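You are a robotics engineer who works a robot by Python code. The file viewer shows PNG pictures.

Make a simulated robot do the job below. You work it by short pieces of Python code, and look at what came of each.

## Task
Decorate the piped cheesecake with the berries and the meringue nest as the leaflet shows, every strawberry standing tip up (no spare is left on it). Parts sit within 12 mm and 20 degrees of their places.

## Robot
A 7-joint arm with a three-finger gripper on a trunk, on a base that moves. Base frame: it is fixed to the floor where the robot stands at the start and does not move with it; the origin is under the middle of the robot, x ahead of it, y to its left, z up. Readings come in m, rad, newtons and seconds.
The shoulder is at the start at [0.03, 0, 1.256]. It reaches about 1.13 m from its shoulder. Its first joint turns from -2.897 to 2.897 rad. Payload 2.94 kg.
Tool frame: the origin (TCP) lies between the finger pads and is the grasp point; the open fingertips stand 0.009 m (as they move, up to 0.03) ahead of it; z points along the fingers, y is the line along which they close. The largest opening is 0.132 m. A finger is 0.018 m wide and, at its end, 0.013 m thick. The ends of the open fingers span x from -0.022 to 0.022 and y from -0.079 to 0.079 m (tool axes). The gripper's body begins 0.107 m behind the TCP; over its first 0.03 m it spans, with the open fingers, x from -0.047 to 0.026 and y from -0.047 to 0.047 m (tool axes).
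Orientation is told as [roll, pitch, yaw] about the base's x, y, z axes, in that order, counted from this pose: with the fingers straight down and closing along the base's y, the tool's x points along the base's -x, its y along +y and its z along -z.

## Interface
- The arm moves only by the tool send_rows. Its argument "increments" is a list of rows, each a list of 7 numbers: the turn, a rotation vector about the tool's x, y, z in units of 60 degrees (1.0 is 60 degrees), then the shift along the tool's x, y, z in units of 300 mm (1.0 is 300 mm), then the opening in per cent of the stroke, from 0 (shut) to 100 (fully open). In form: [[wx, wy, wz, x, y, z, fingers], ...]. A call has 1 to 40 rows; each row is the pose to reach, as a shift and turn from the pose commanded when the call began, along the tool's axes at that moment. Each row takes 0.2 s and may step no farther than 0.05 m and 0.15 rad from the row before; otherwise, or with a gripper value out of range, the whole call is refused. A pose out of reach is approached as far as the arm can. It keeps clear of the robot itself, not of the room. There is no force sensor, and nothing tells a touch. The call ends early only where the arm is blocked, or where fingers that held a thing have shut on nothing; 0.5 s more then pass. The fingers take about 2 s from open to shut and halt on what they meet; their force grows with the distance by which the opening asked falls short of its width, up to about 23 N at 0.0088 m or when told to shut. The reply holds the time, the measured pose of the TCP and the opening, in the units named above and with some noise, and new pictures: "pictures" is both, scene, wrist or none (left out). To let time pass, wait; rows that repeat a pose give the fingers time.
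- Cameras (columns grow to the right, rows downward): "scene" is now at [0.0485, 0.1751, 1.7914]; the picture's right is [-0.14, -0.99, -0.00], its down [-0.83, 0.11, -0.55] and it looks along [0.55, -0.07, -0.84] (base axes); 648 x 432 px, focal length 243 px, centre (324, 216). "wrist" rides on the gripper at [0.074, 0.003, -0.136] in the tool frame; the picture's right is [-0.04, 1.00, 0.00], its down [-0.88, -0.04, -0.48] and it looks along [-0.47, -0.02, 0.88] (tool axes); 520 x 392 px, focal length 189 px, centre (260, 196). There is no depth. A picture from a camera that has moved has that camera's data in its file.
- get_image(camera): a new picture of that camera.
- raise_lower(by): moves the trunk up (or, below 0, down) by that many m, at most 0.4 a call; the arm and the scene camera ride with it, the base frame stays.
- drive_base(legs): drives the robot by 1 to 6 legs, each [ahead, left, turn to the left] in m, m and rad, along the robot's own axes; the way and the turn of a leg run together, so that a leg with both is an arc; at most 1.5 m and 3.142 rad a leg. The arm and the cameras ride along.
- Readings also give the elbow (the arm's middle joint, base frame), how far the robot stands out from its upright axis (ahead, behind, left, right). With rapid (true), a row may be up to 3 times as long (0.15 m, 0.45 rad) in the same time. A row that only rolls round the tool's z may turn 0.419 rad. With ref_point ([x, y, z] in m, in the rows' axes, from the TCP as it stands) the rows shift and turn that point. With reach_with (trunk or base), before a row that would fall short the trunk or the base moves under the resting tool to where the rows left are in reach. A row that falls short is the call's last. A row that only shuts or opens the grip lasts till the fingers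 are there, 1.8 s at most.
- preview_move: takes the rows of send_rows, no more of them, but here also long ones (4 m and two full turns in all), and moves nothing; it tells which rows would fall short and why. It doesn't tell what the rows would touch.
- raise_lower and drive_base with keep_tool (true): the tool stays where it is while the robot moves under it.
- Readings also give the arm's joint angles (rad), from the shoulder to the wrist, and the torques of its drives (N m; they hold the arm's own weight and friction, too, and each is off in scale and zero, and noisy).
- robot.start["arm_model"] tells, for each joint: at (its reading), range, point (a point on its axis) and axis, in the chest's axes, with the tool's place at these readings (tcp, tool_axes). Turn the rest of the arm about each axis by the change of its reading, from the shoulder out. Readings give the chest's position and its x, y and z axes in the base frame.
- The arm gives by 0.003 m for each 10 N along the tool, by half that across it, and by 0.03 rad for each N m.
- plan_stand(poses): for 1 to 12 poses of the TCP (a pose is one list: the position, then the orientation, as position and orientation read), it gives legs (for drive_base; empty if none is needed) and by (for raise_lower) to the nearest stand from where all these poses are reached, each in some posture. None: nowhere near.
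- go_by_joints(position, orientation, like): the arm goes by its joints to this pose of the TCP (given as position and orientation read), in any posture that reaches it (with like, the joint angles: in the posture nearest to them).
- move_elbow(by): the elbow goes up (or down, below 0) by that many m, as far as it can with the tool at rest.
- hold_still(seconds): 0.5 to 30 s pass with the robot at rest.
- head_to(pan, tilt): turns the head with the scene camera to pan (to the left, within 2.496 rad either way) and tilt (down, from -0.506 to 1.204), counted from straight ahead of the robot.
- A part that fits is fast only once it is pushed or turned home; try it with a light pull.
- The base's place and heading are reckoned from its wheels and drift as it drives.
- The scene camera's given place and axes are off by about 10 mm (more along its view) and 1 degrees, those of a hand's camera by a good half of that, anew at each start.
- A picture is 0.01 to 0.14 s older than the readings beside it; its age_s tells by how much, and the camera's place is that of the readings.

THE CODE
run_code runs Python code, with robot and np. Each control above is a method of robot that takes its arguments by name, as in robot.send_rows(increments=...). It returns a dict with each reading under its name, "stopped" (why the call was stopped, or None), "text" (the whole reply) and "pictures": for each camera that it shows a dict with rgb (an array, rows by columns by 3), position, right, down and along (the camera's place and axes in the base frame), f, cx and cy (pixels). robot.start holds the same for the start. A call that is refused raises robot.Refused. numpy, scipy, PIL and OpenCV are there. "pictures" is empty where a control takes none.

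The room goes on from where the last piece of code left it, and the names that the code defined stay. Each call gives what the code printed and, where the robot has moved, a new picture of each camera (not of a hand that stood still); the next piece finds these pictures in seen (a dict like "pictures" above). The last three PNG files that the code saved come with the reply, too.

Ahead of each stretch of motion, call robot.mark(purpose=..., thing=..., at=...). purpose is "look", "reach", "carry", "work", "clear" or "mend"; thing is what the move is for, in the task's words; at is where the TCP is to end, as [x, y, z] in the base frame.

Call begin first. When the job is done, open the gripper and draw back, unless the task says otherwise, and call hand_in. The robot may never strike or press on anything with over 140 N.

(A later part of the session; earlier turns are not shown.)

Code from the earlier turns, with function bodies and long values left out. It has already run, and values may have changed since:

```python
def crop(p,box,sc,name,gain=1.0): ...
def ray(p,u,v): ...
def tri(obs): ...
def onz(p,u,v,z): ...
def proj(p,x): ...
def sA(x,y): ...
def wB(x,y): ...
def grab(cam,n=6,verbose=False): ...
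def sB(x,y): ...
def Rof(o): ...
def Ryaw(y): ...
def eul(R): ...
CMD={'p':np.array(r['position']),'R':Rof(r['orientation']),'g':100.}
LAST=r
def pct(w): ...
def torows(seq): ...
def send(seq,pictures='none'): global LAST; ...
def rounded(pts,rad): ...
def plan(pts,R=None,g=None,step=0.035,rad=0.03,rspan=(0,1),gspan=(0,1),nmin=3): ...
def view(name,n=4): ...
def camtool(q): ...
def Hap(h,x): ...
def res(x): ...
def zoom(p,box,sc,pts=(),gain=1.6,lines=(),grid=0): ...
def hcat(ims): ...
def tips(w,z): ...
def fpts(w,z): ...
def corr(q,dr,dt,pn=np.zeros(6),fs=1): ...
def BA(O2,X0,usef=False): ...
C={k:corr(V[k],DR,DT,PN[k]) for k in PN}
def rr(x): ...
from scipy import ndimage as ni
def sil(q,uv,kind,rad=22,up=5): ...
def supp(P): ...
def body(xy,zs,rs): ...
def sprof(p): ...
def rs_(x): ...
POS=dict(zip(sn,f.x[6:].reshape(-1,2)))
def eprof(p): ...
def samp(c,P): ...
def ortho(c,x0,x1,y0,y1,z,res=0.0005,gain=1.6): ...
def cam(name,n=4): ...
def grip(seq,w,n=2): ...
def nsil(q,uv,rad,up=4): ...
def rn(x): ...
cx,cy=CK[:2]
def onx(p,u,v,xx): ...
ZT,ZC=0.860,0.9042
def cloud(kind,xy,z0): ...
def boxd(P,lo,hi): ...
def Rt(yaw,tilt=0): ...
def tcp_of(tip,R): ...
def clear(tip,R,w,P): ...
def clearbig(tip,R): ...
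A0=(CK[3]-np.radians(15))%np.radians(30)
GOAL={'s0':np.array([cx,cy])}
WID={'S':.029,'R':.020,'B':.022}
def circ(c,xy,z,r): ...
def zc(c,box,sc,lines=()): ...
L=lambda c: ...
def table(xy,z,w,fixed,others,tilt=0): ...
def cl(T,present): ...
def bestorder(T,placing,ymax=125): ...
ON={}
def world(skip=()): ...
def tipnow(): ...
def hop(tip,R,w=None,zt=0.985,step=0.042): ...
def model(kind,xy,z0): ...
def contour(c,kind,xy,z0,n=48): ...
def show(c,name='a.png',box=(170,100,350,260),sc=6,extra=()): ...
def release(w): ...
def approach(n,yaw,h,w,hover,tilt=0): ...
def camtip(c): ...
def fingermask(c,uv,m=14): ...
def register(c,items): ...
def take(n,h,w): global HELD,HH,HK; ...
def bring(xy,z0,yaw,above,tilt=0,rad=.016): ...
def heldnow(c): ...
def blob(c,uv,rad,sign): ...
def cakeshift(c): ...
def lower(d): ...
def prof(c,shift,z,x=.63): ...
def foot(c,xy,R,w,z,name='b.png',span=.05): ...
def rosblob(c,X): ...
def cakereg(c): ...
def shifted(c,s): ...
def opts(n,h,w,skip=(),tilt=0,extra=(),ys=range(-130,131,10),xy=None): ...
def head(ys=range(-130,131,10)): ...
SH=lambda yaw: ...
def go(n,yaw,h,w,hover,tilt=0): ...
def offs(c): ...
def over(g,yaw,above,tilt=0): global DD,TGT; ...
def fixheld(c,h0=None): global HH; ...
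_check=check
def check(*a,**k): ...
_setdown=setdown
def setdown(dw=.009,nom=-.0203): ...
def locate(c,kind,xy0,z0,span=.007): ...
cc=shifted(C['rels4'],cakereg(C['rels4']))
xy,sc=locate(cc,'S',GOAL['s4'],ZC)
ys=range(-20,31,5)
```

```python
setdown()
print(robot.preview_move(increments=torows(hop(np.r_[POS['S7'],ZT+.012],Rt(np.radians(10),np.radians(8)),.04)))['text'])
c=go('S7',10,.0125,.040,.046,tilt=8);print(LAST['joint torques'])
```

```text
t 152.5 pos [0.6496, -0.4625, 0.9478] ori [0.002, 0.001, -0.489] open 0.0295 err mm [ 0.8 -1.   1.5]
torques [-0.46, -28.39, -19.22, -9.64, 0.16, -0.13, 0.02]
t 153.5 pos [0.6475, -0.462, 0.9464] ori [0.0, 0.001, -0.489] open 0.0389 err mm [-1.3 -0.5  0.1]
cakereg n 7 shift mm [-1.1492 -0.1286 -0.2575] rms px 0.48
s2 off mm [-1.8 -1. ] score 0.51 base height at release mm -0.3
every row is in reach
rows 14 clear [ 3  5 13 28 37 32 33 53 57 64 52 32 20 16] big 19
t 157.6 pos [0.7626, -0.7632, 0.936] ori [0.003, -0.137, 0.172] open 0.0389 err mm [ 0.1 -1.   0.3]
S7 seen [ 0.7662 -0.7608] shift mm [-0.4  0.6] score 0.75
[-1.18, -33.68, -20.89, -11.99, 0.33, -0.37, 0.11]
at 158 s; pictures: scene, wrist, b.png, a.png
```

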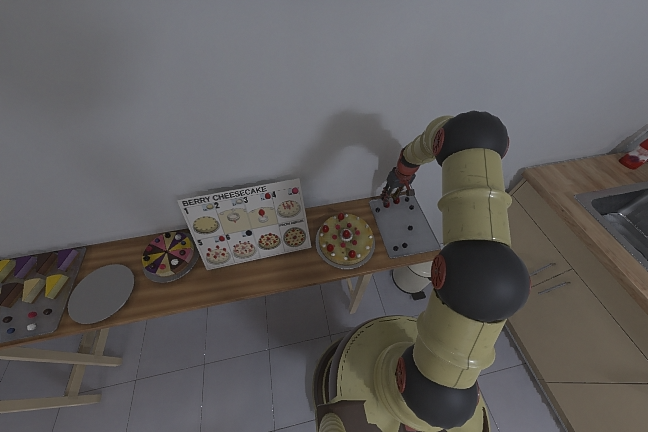

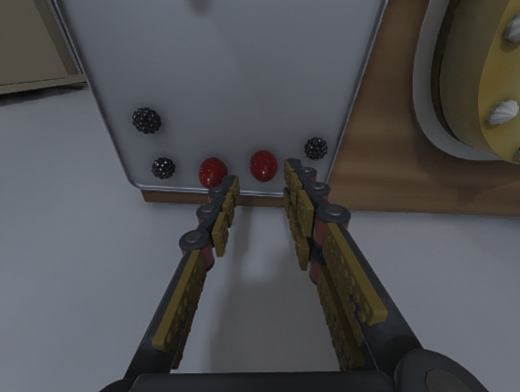

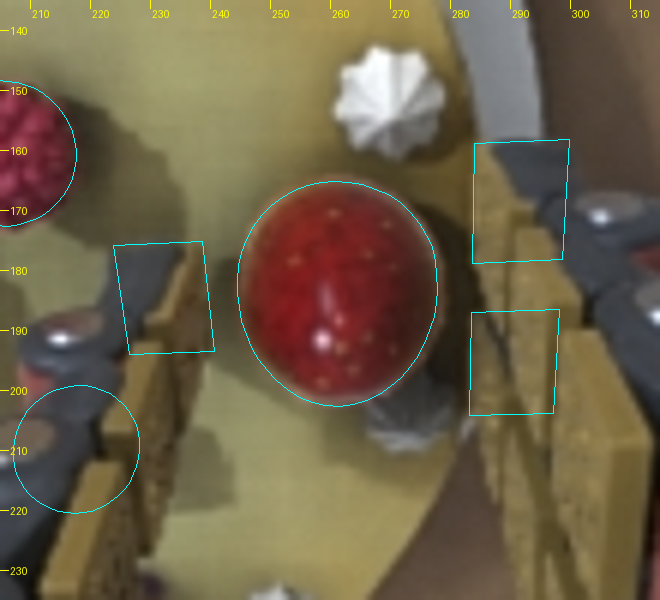

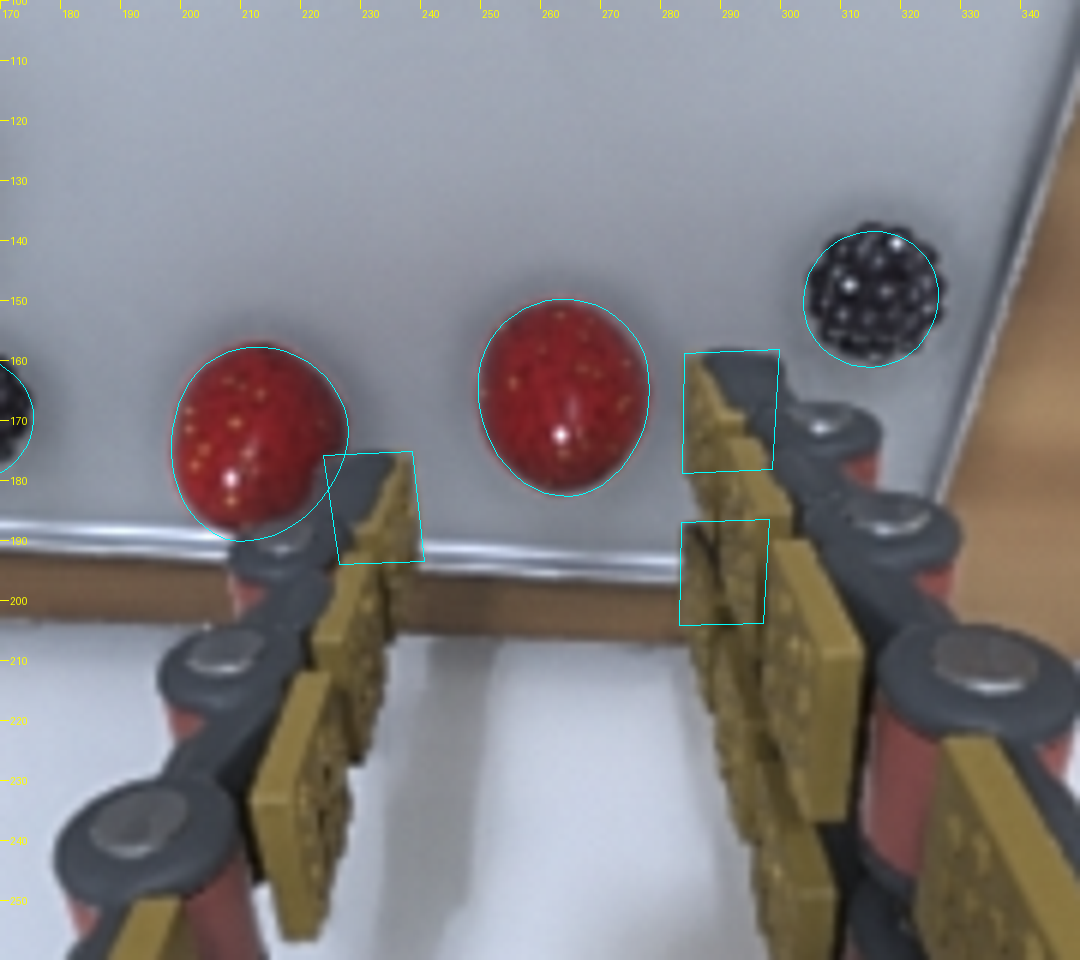

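```python
take('S7',.0125,.025);fixheld(C['gS7'])
assert .027<LAST['opening']<.033
show(C['gS7'],'c.png',box=(140,120,370,240),sc=4)
c=over('s6',10,.02,tilt=8)
```

```text
t 160.2 pos [0.7621, -0.7593, 0.902] ori [0.003, -0.137, 0.172] open 0.03 err mm [0.  0.2 0.6]
torques [-1.33, -33.95, -21.61, -11.61, 0.14, -0.34, 0.03]
base of berry from the tips (tool, mm) [ 1.654   0.5393 12.3925] score 0.58 tip z 0.8708646075277692
HH mm [ 1.2809  0.5098 11.1091] 0.59
rows 10 clear [ 9 12 27 55 70 65 56 38 18 13] big 33
t 163.5 pos [0.6557, -0.6139, 0.9648] ori [0.003, -0.137, 0.173] open 0.03 err mm [-1.3  1.  -0.3]
torques [-0.33, -25.48, -19.68, -10.45, 0.1, -0.24, 0.06]
cakereg n 4 shift mm [-0.1255 -0.4045  0.2668] rms px 0.24
held berry base [ 0.6595 -0.6133  0.9242] slip mm [-0.6  0. ] score 0.58
to go mm [  1.7924  -0.3023 -19.9963] finger clearance when open 7.2
at 164 s; pictures: scene, wrist, c.png, a.png
```

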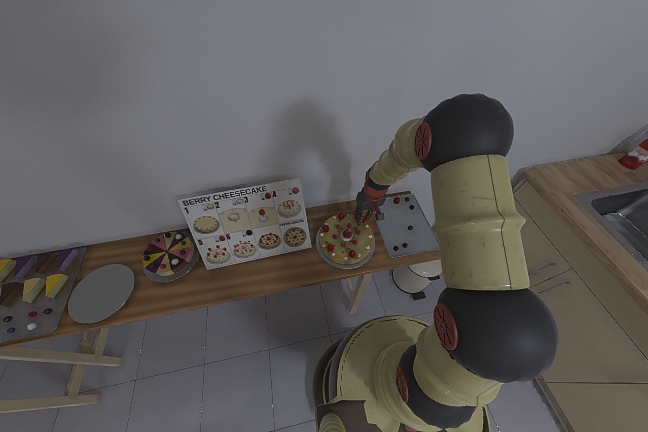

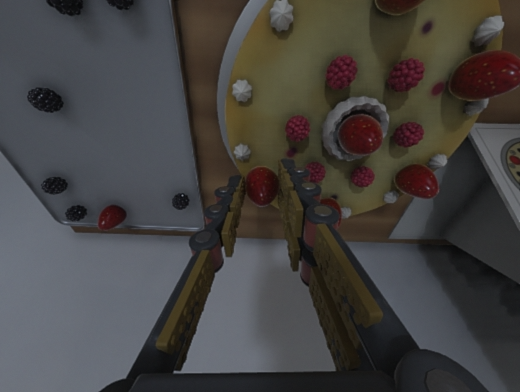

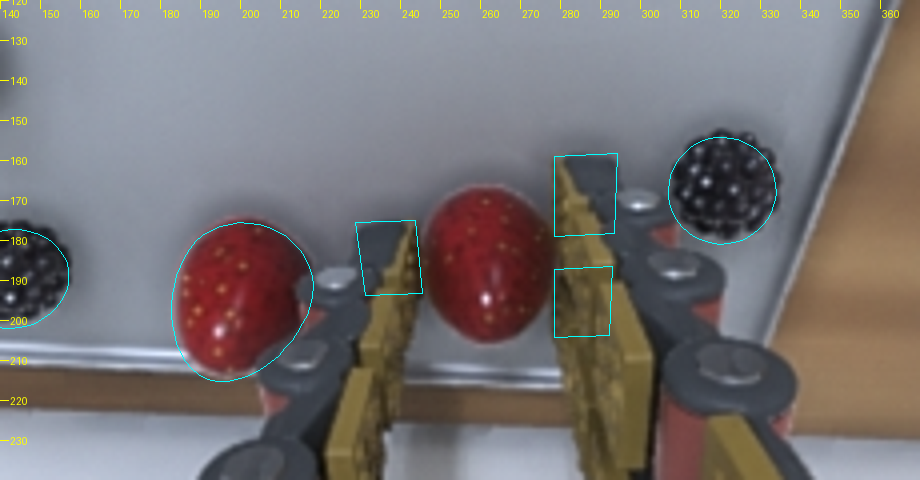

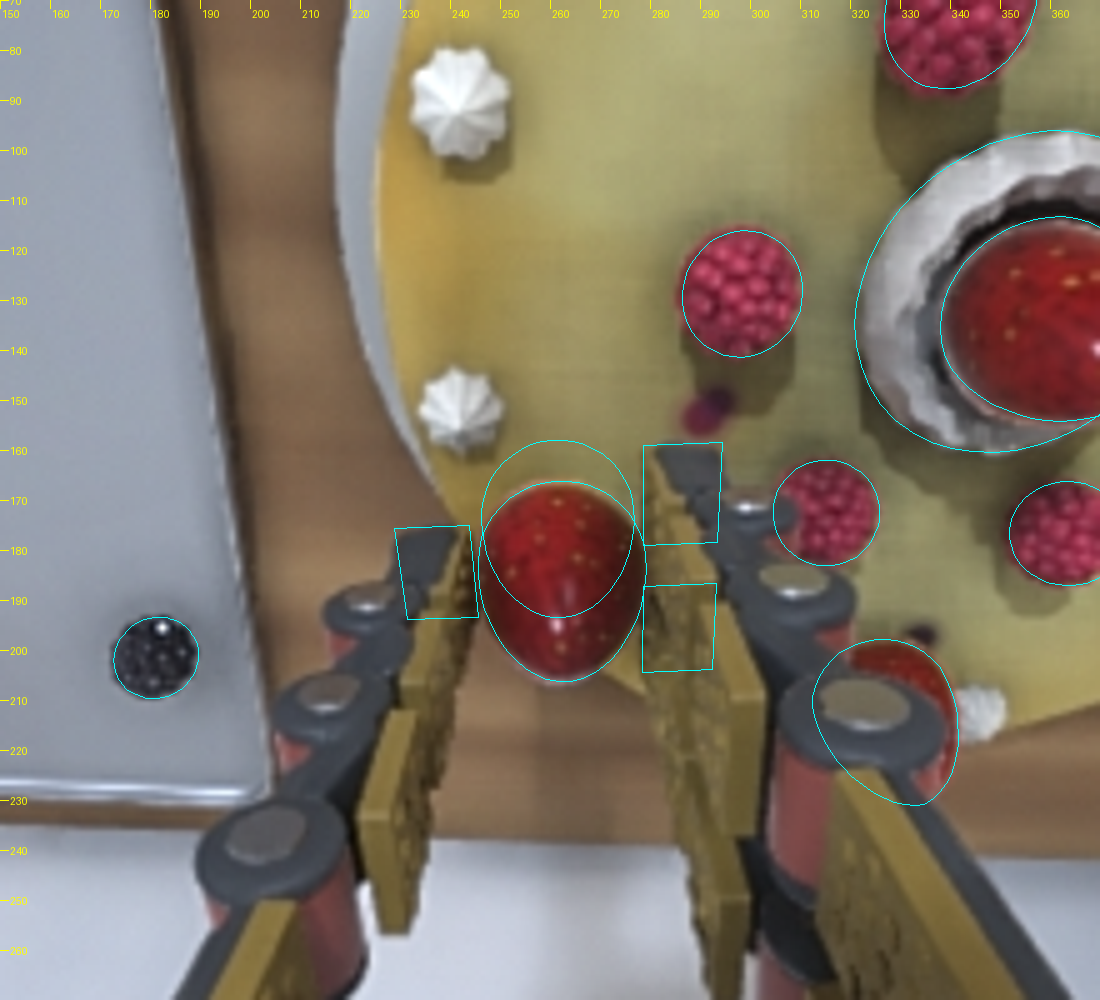

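```python
setdown(nom=-.0195)
c=go('S6',5,.0125,.041,.046,tilt=8);print(LAST['joint torques'])
take('S6',.0125,.025);fixheld(C['gS6'])
assert .027<LAST['opening']<.033
c=over('s5',0,.02,tilt=8)
WID['B']=.023
head()
for n in ['B1','B2','B3','B4','B5']:opts(n,.008,.033)
opts('B1',.008,.033,['B2']);opts('B6',.009,.033,['B5'],tilt=7);opts('B4',.009,.033,tilt=7)
for rad in (.091,.093):
  for i in range(6):
    a=A0+np.radians(60*i+30);opts('b%d'%(i+1),.009,.030,extra=['s5'],xy=[cx+rad*np.cos(a),cy+rad*np.sin(a)])
```

```text
t 164.7 pos [0.6573, -0.6157, 0.9461] ori [0.002, -0.14, 0.175] open 0.03 err mm [-1.5 -0.5  0.8]
torques [-0.95, -25.9, -19.51, -9.88, 0.1, -0.31, 0.08]
t 165.5 pos [0.6573, -0.6161, 0.9458] ori [0.0, -0.14, 0.175] open 0.0388 err mm [-1.5 -0.9  0.5]
cakereg n 3 shift mm [0.4982 0.2699 0.0615] rms px 0.1
s6 off mm [ 0.8 -1.4] score 0.57 base height at release mm 0.5
rows 11 clear [ 3  6 16 30 38 88 72 59 37 21 17] big 28
t 169.0 pos [0.7749, -0.8124, 0.934] ori [-0.001, -0.141, 0.09] open 0.0388 err mm [-1.7  0.6 -1.7]
S6 seen [ 0.7808 -0.8129] shift mm [ 0.  -0.2] score 0.74
[-0.98, -35.2, -21.44, -12.55, 0.27, -0.42, 0.09]
t 170.8 pos [0.7782, -0.8115, 0.9037] ori [0.001, -0.139, 0.088] open 0.0296 err mm [0.4 1.1 0.5]
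torques [-1.02, -36.09, -22.03, -11.84, 0.21, -0.35, 0.06]
base of berry from the tips (tool, mm) [ 0.609  -0.0917 12.5338] score 0.57 tip z 0.8747443303925018
HH mm [ 1.4174 -0.238  13.9048] 0.57
rows 13 clear [12 12 27 53 79 75 79 54 47 50 32 17 13] big 26
t 174.5 pos [0.5672, -0.6199, 0.9694] ori [0.003, -0.135, -0.001] open 0.0296 err mm [-1.1  0.1  1.5]
torques [-0.93, -20.44, -17.08, -9.52, 0.09, -0.25, 0.13]
cakereg n 3 shift mm [ 0.7237 -0.0847 -1.4662] rms px 0.18
held berry base [ 0.5706 -0.6208  0.9258] slip mm [0. 0.] score 0.62
to go mm [  2.4056   0.5239 -21.5604] finger clearance when open 9.6
    -130 -120 -110 -100  -90  -80  -70  -60  -50  -40  -30  -20  -10    0   10   20   30   40   50   60   70   80   90  100  110  120  130
B1   -4   -2    2    4    5    5    4    3    1    1    1    1    1    0    1    1    0    1    1    1    1    2    4    3    1    1    1 
B2    6   11   11   11   11   11   11    7    4    0   -3   -4   -2    0    1    1   -1   -3   -4   -2    2    6    9   10    7    5    5 
B3   30   30   30   30   30   30   30   30   30   30   30   30   30   30   30   30   30   30   30   30   30   30   30   30   30   30   30 
B4    1*   1*   3*   5*   2    1    1    1*   1*   1*   1*   1    1    1    1    1    1    1*   1*   1*   1*   1    1    3    6*   2*   1*
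B5    2*   0*   1    5    6    7    6    3    0    0    4    9    9   10   10    9    9   11   13   11    7    6    6    7    6    6    5*
B1    7    5    4    4    5    5    4    3    1    1    1    1    2    5    4    2    1    1    1    1    1    2    4    3    1    1    1 
B6    0*  -1*  -1*   0*  -1*   0*   2*   2*   3*   3*   4*   4*   5*   6    9   12*   8*   5*   3*   3*   2*   2*   1*   1*   1*   1*   1*
B4    1*   1*   3*   5*   2   -1    0    0    0    0    0    0    0   -1    0    0    1    2    2    3    3    4    5    6    6*   3*   3*
b1   -2*  -3*  -3*  -3*  -3*  -1*   1*   3    3    1   -1   -3   -3   -3   -2   -2   -2   -3   -3   -3   -3   -2   -2   -2    2    3    3 
b2   -2*  -3*  -3   -3   -3   -3   -4*  -3*  -3*  -3*  -3*  -1*   1*   4*   4*   1*  -1   -3   -3   -3   -2   -2   -2   -3   -3*  -3*  -3*
b3    2    4    4    1   -2   -4   -3   -3   -3   -3   -3   -2   -3   -3   -3   -3   -3   -1    1    4    4    1   -1   -3   -3   -3   -2 
b4   -3   -3   -3   -2   -3   -2    2    4    4    1   -2   -3   -2   -3   -3   -3   -3   -2   -3   -3   -3   -3   -3   -1    1    4    4 
b5   -3   -3   -2   -2   -2   -3   -3   -3   -3   -2   -2   -1    3    4    4    1   -2   -2   -1   -3   -3   -3   -3   -2   -3   -3   -3 
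b6    1*   4    4    1   -1   -3   -3   -3   -3   -3   -2   -3   -3   -3   -3   -3   -4   -2    2    5    5    2   -1   -3   -2   -3   -3 
b1   -2*  -3*  -3*  -3*  -2*   0*   2*   5    5    2   -1   -3   -3   -3   -3   -2   -3   -3   -3   -3   -3   -1   -1   -1    1    5    5 
b2   -1*  -3*  -3   -3   -3   -3   -4*  -3*  -3*  -3*  -2*   0*   2*   5*   5*   2*  -1   -3   -3   -3   -3   -2   -3   -3   -3*  -3*  -3*
b3    2    6    4    0   -3   -3   -2   -3   -3   -3   -3   -3   -3   -3   -3   -3   -2    0    2    5    5    2   -1   -3   -3   -3   -3 
b4   -3   -3   -3   -1   -2   -2    1    5    4    0   -2   -3   -1   -3   -3   -3   -3   -3   -2   -3   -3   -3   -2    0    2    5    5 
b5   -3   -3   -3   -2   -3   -3   -3   -3   -3   -1   -2   -1    2    6    5    1   -2   -2   -1   -3   -3   -3   -3   -3   -2   -3   -3 
b6    2*   5    5    2   -1   -3   -3   -3   -3   -3   -3   -3   -3   -3   -3   -1   -2   -2    1    5    6    2   -1   -2   -1   -3   -3
at 175 s; pictures: scene, wrist, b.png, a.png
```

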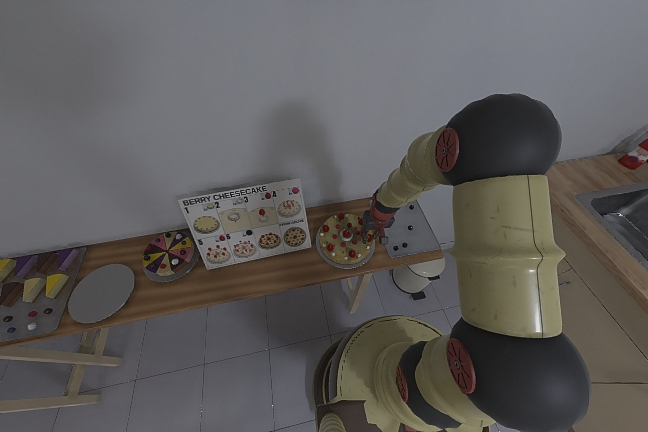

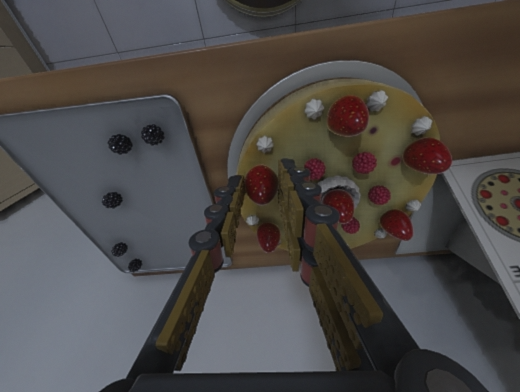

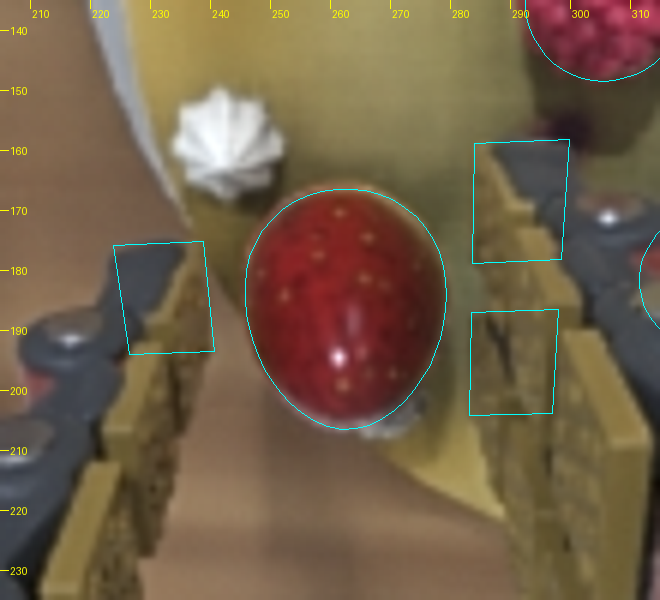

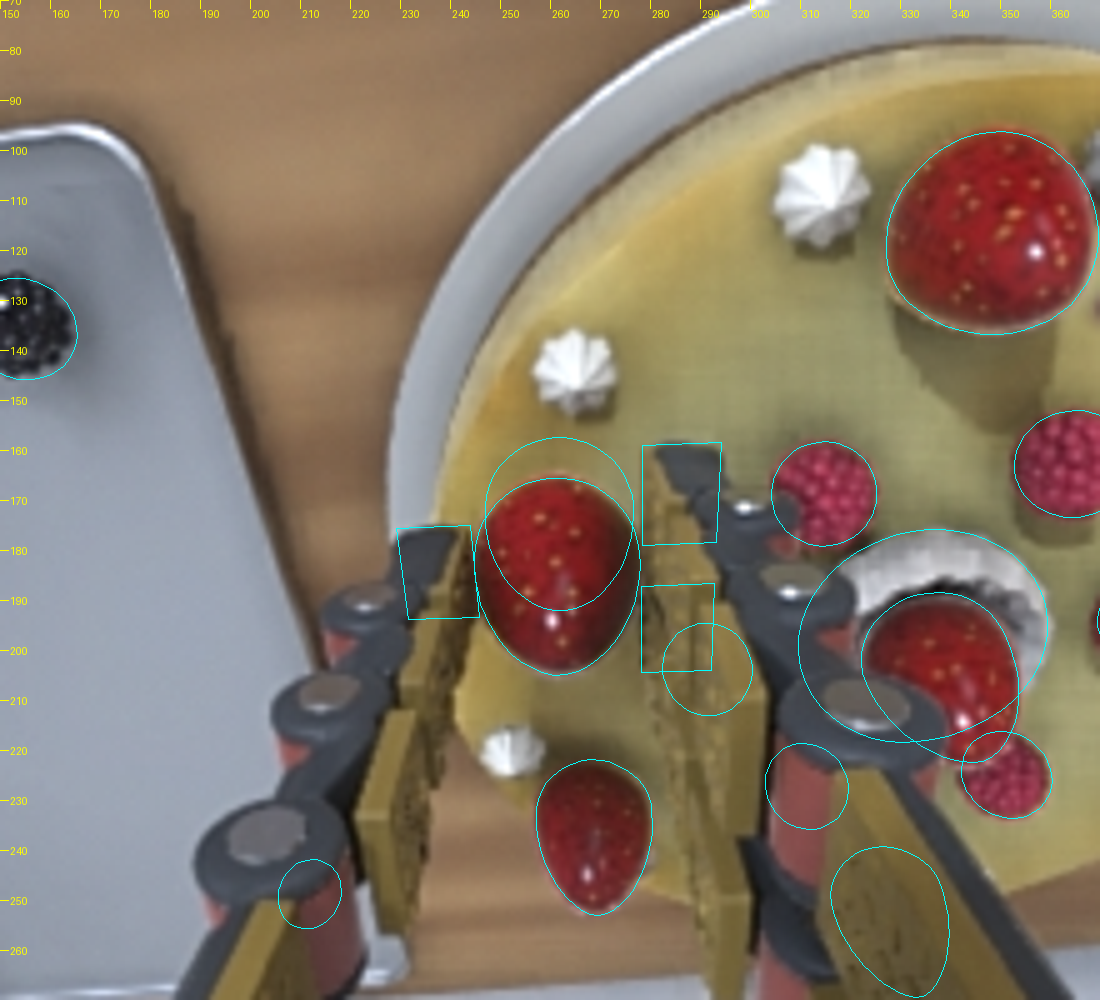

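```python
for i in range(6):
    a=A0+np.radians(60*i+30);GOAL['b%d'%(i+1)]=np.array([cx+.0915*np.cos(a),cy+.0915*np.sin(a)])
DD[0]=.0018
setdown(nom=-.0215)
c=go('B5',5,.008,.035,.03)
take('B5',.008,.018);fixheld(C['gB5'])
```

```text
t 175.7 pos [0.5699, -0.6207, 0.9478] ori [0.001, -0.142, 0.0] open 0.0296 err mm [-0.2 -1.2  1.5]
torques [-0.41, -21.61, -17.06, -8.46, 0.04, -0.42, 0.06]
t 176.4 pos [0.5699, -0.6209, 0.9474] ori [0.001, -0.141, 0.0] open 0.0381 err mm [-0.2 -1.4  1.1]
cakereg n 5 shift mm [ 0.3419  0.1625 -1.4381] rms px 0.74
s5 off mm [ 0.6 -2. ] score 0.59 base height at release mm 0.1
rows 14 clear [  1   3  12  27  34  54 104  93  88  77  55  30  17  13] big 58
t 180.3 pos [0.7365, -0.8705, 0.919] ori [0.002, 0.0, 0.089] open 0.0351 err mm [-0.5 -0.  -1. ]
B5 seen [ 0.7356 -0.8693] shift mm [-1.4  1.2] score 0.45
register n 3 shift mm [-2.2234  1.4227  0.7831] rms px 0.2
t 182.8 pos [0.7369, -0.8694, 0.8984] ori [0.003, -0.005, 0.089] open 0.0223 err mm [ 0.2 -0.2  0.5]
torques [-1.64, -35.53, -21.86, -12.0, 0.1, -0.05, 0.06]
base of berry from the tips (tool, mm) [ 0.9421 -0.0501  7.9969] score 0.41 tip z 0.8683289935782755
HH mm [ 1.141  -0.0322  7.9609] 0.41
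at 183 s; pictures: scene, wrist, b.png, a.png
```

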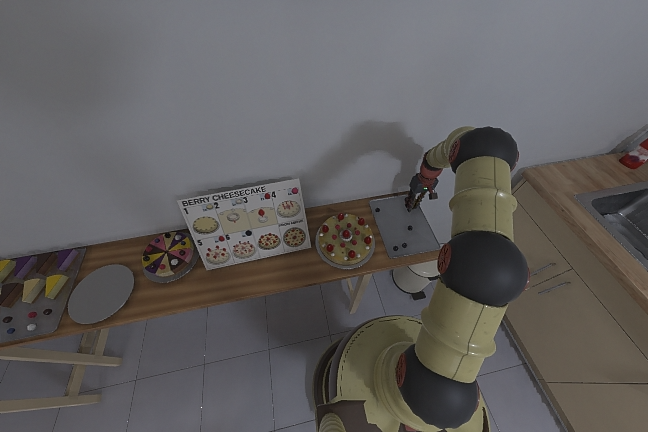

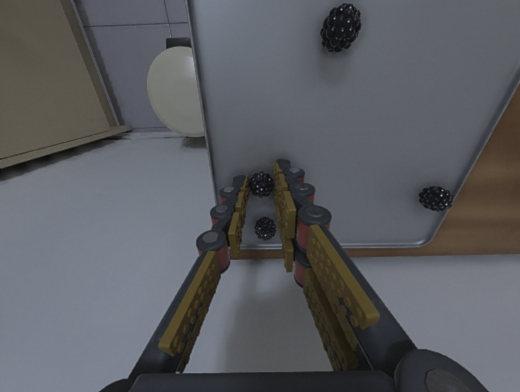

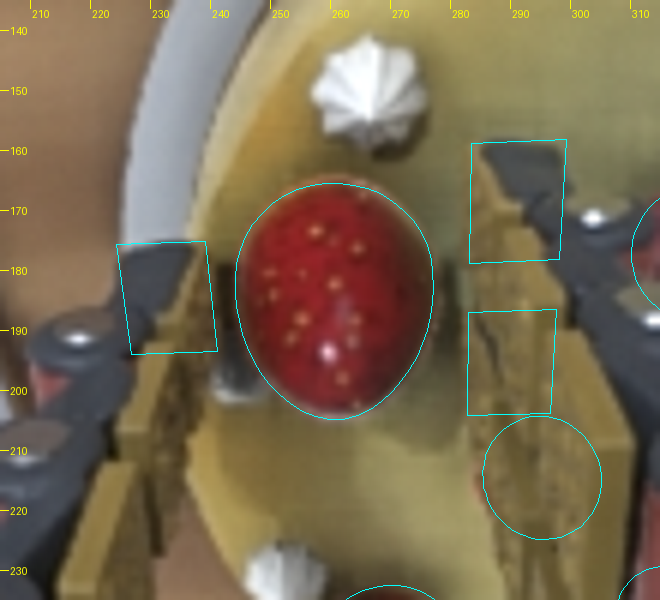

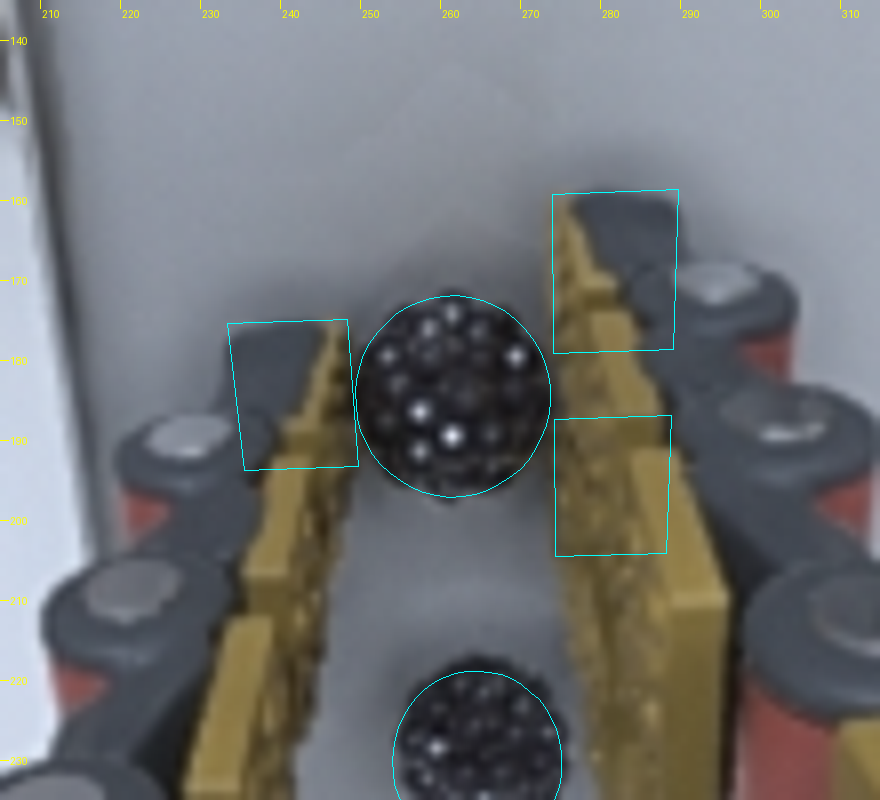

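```python
WID['B']=.0215
c=over('b2',5,.03)
```

```text
rows 19 clear [16 17 21 36 57 81 30 85 74 37 22 22 26 24 35 34 26 22 20] big 24
t 187.7 pos [0.6054, -0.4485, 0.9711] ori [0.003, -0.001, 0.089] open 0.0223 err mm [-0.3  0.6 -1.1]
torques [-0.49, -25.98, -18.42, -9.72, 0.05, -0.12, 0.03]
cakereg n 6 shift mm [-0.1497 -2.478   0.1726] rms px 0.35
held berry base [ 0.6054 -0.4488  0.9346] slip mm [-0.2 -0.2] score 0.55
to go mm [ -0.86    -0.4664 -30.3714] finger clearance when open 4.7
at 188 s; pictures: scene, wrist, a.png
```

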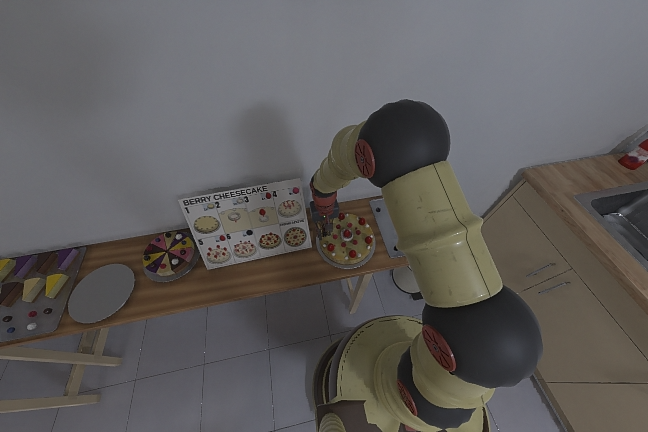

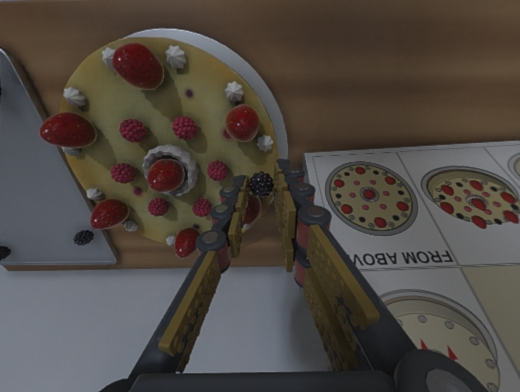

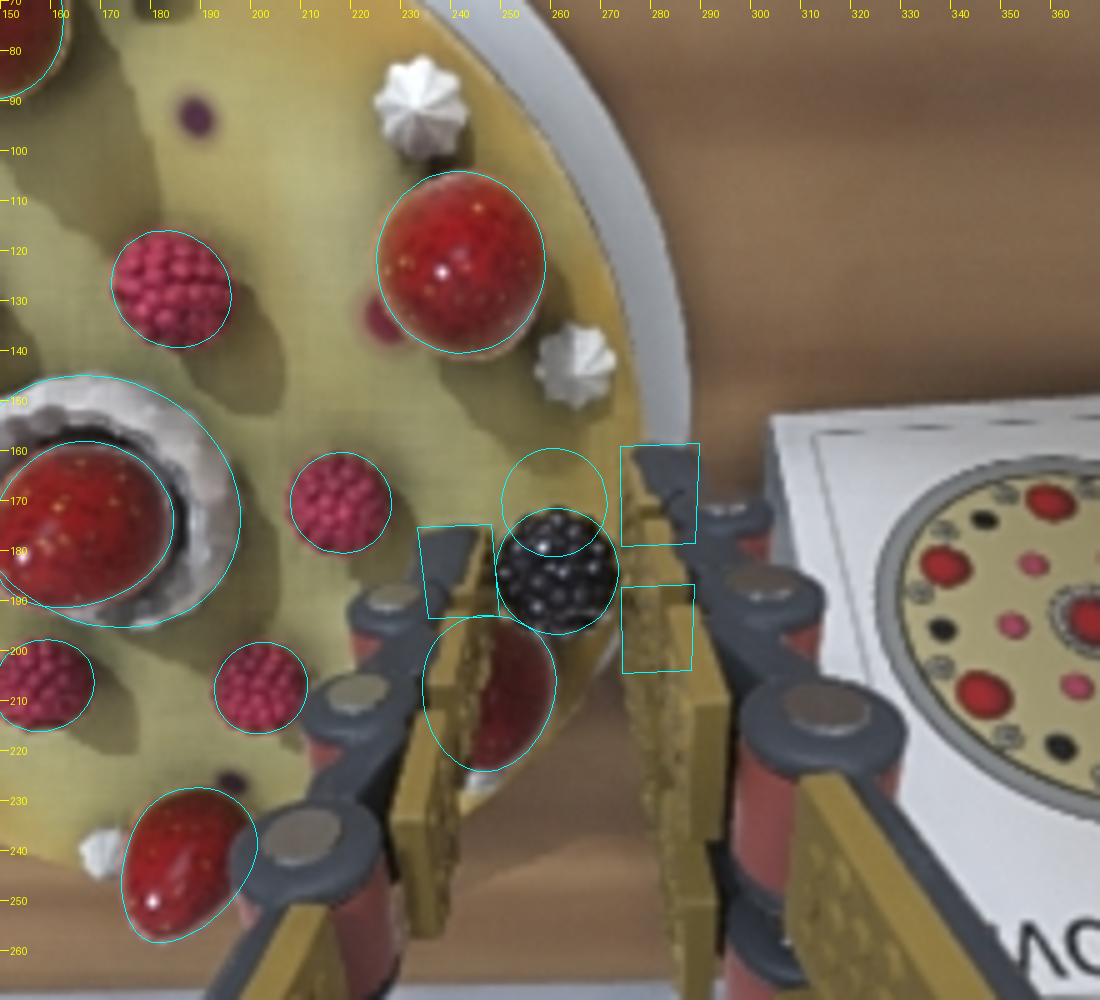

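```python
setdown(dw=.007,nom=-.030)
c=go('B6',13,.0085,.034,.03,tilt=7);print(LAST['joint torques'])
take('B6',.0085,.018);fixheld(C['gB6'])
assert .02<LAST['opening']<.025
c=over('b5',3,.03,tilt=7)
```

```text
t 189.0 pos [0.6047, -0.4497, 0.9423] ori [0.003, -0.001, 0.089] open 0.0223 err mm [-0.1 -0.1  0.3]
torques [-0.2, -26.54, -18.57, -10.05, 0.1, -0.04, 0.17]
t 189.8 pos [0.6044, -0.4497, 0.9428] ori [0.003, 0.001, 0.089] open 0.0286 err mm [-0.4 -0.1  0.8]
cakereg n 6 shift mm [-0.1964 -0.6964  1.0533] rms px 0.4
b2 off mm [-2.6 -0.8] score 0.17 base height at release mm 0.8
rows 19 clear [ 3  3 11 29 37 34 31 31 28 28 71 84 84 78 66 43 25 16 13] big 13
t 194.7 pos [0.779, -0.8653, 0.9191] ori [0.001, -0.121, 0.227] open 0.0348 err mm [-1.6 -0.5 -0.7]
B6 seen [ 0.7829 -0.8634] shift mm [-1.2  0.6] score 0.46
[-0.91, -36.53, -22.3, -12.34, 0.11, -0.29, 0.08]
t 196.5 pos [0.7802, -0.8636, 0.8987] ori [0.003, -0.123, 0.227] open 0.022 err mm [-0.1 -1.  -0.3]
torques [-1.34, -36.01, -22.23, -12.61, 0.26, -0.13, 0.11]
base of berry from the tips (tool, mm) [1.047  0.307  8.4362] score 0.35 tip z 0.8695115512129465
HH mm [1.5172 0.201  8.6986] 0.36
rows 13 clear [11 18 31 60 89 30 89 88 54 42 28 16 13] big 20
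t 200.4 pos [0.6157, -0.6315, 0.9739] ori [-0.004, -0.124, 0.05] open 0.022 err mm [0.6 0.6 1.1]
torques [-1.55, -22.96, -18.14, -10.12, -0.03, -0.43, 0.12]
cakereg n 4 shift mm [ 0.3769 -0.04   -0.1723] rms px 0.16
held berry base [ 0.6181 -0.6328  0.9361] slip mm [0.  0.2] score 0.5
to go mm [  0.1488   0.997  -31.8843] finger clearance when open 5.1
at 200 s; pictures: scene, wrist, b.png, a.png
```

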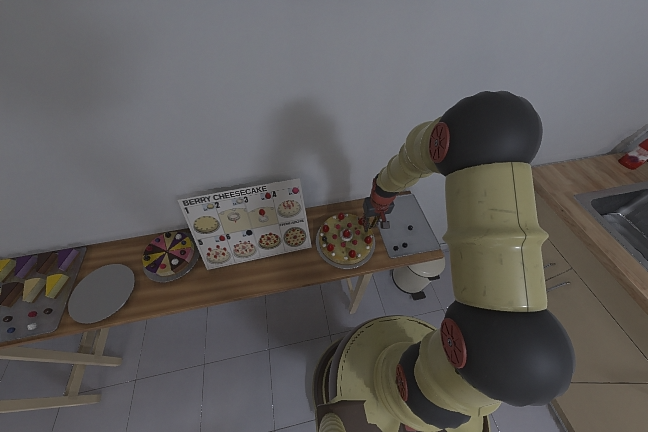

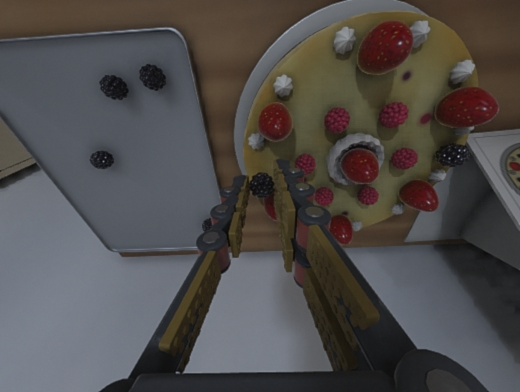

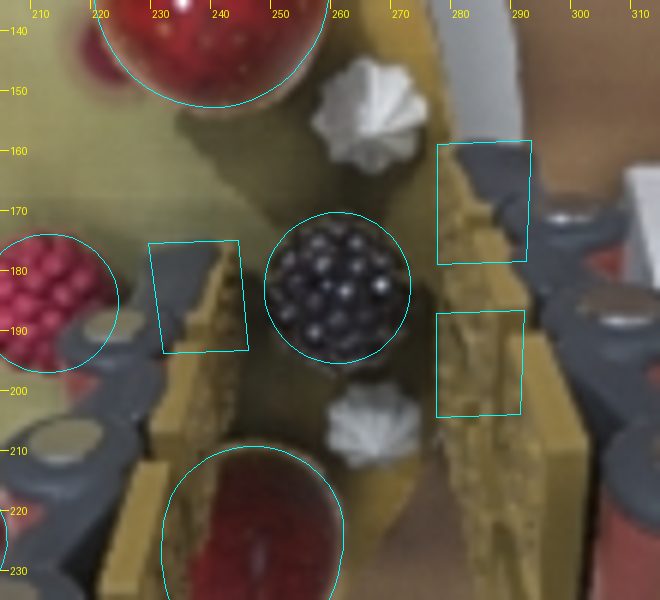

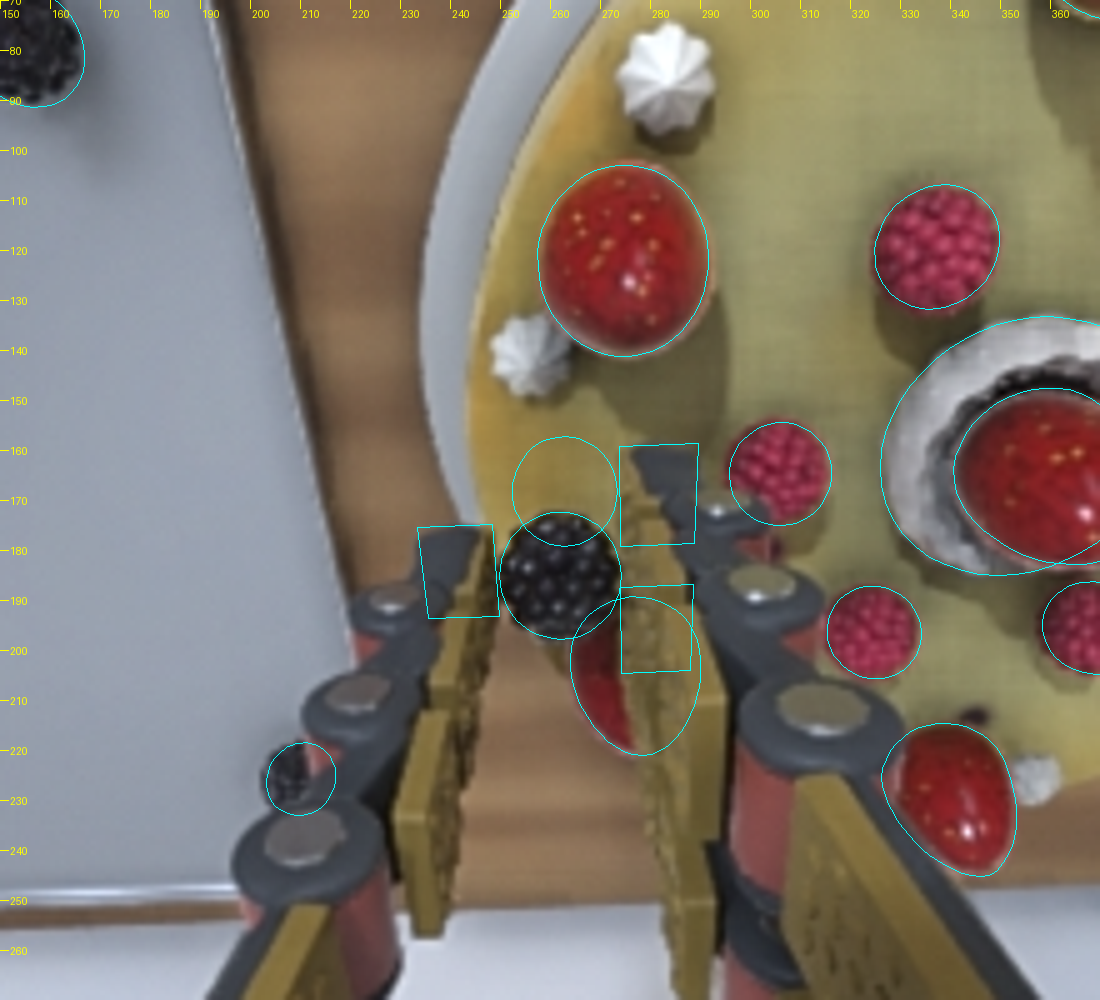

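```python
DD[1]=.0005
setdown(dw=.007,nom=-.031)
c=go('B2',95,.008,.034,.03)
take('B2',.008,.018);fixheld(C['gB2'])
assert .02<LAST['opening']<.025
c=over('b3',65,.03)
```

```text
t 201.7 pos [0.6159, -0.6331, 0.9427] ori [-0.006, -0.122, 0.05] open 0.022 err mm [ 0.7 -1.5  1.3]
torques [0.18, -23.12, -17.24, -8.67, 0.1, -0.22, 0.03]
t 202.5 pos [0.616, -0.6325, 0.9418] ori [-0.006, -0.124, 0.05] open 0.0292 err mm [ 0.8 -0.9  0.4]
cakereg n 3 shift mm [0.1792 0.5532 0.0441] rms px 0.26
b5 off mm [ 0.  -2.2] score 0.31 base height at release mm -0.8
rows 24 clear [ 1  1  1  3  9 15 22 29 33 40 44 47 68 82 80 75 64 51 38 28 21 16 14 13] big 168
t 208.2 pos [0.5526, -0.7793, 0.9213] ori [-0.002, 0.001, 1.657] open 0.0336 err mm [-1.3 -1.6  1.3]
B2 seen [ 0.5541 -0.7753] shift mm [0.2 2.4] score 0.55
t 210.1 pos [0.5519, -0.7753, 0.8969] ori [-0.001, -0.001, 1.657] open 0.0228 err mm [-1.  -0.5 -0.2]
torques [-0.6, -24.84, -17.88, -8.35, 0.08, 0.0, 0.08]
base of berry from the tips (tool, mm) [ 1.2598 -0.2768  8.0004] score 0.27 tip z 0.8668129787807253
HH mm [ 1.0603 -0.2948  6.4569] 0.27
rows 13 clear [ 5  6 20 44 67 53 31 29 29 29 32 23 20] big 117
t 213.8 pos [0.5282, -0.5012, 0.9719] ori [0.001, 0.002, 1.138] open 0.0226 err mm [-0.9 -1.4  1.2]
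torques [-0.65, -20.32, -17.25, -8.85, -0.01, -0.06, 0.12]
cakereg n 3 shift mm [ 1.0506 -1.0793  0.8282] rms px 0.13
held berry base [ 0.5283 -0.5031  0.9359] slip mm [0.2 0. ] score 0.66
to go mm [  0.6709   2.2052 -31.68  ] finger clearance when open 4.8
at 214 s; pictures: scene, wrist, b.png, a.png
```

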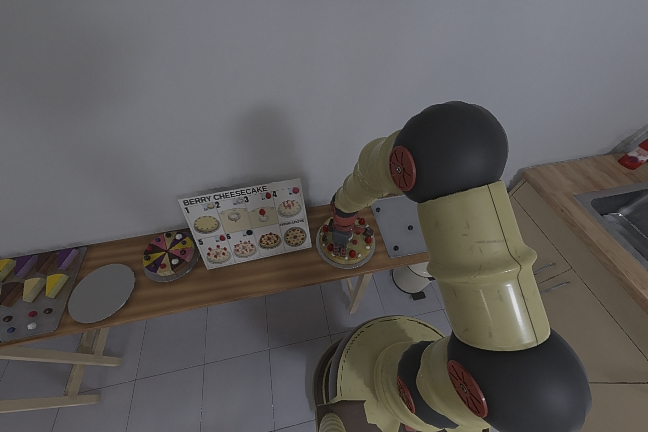

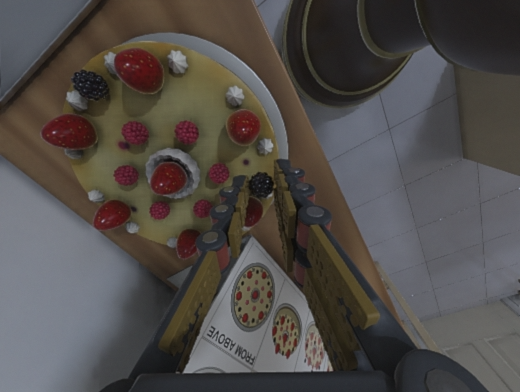

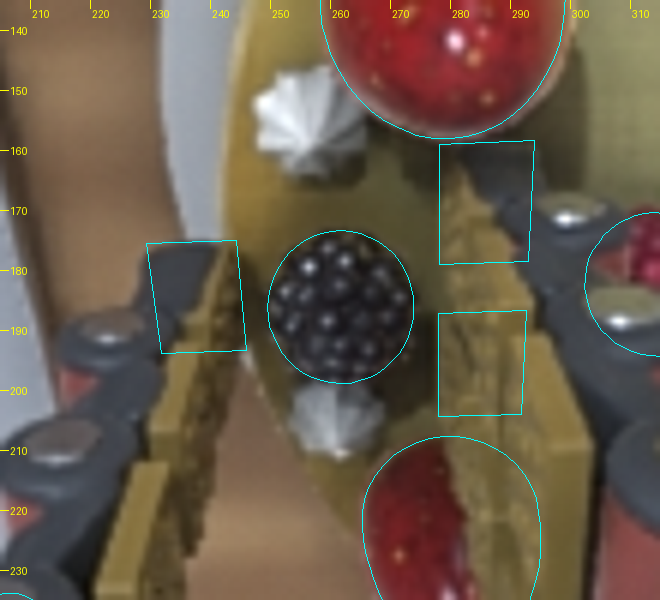

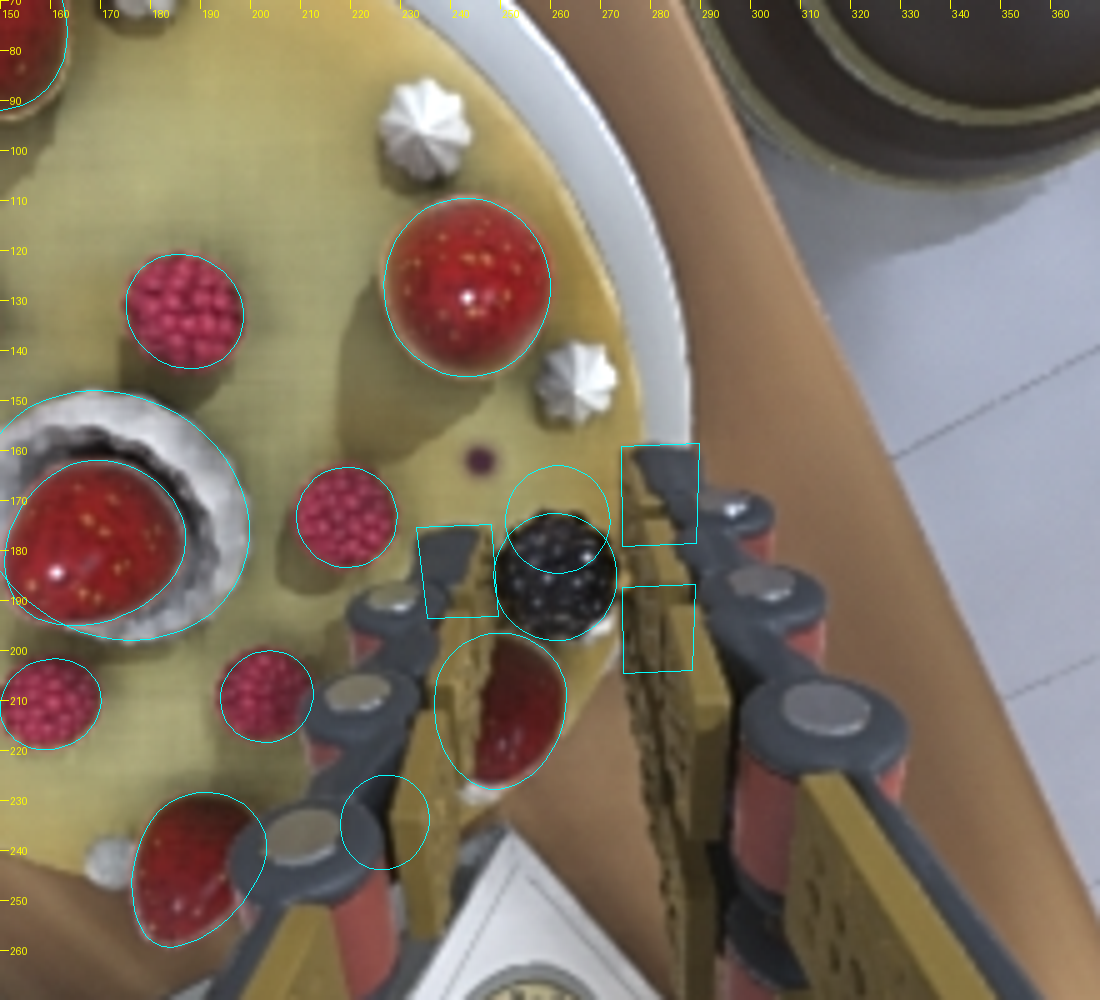

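```python
def check(seq,**k):
    m=_check(seq,skip=() if k else (TGT,),**k);assert m>1.0,'path too close';assert min(clearbig(p+R[:,2]*.03,R) for p,R,_ in seq)>.01;return m
setdown(dw=.007,nom=-.030)
c=go('B4',104,.0085,.032,.03)
foot(c,POS['B4'],CMD['R'],LAST['opening'],.866,'c.png')
```

```text
t 215.0 pos [0.5285, -0.4983, 0.9395] ori [0.001, 0.003, 1.138] open 0.0226 err mm [-1.3 -0.7 -0.3]
torques [-0.99, -20.32, -16.79, -8.35, 0.1, -0.06, 0.04]
t 216.2 pos [0.5288, -0.498, 0.9397] ori [0.001, 0.003, 1.138] open 0.0299 err mm [-1.  -0.4 -0.1]
cakereg n 3 shift mm [ 0.9468 -0.3127 -1.2834] rms px 0.07
b3 off mm [3.8 0.8] score 0.16 base height at release mm -1.3
rows 14 clear [ 4  6 18 35 30 30 28 27 24 41 55 30 16 12] big 27
t 220.3 pos [0.7436, -0.7116, 0.9221] ori [0.0, 0.0, 1.815] open 0.0329 err mm [0.2 0.4 2.1]
B4 seen [ 0.7428 -0.7122] shift mm [-0.6 -0.2] score 0.58
at 220 s; pictures: scene, wrist, b.png, a.png, c.png
```

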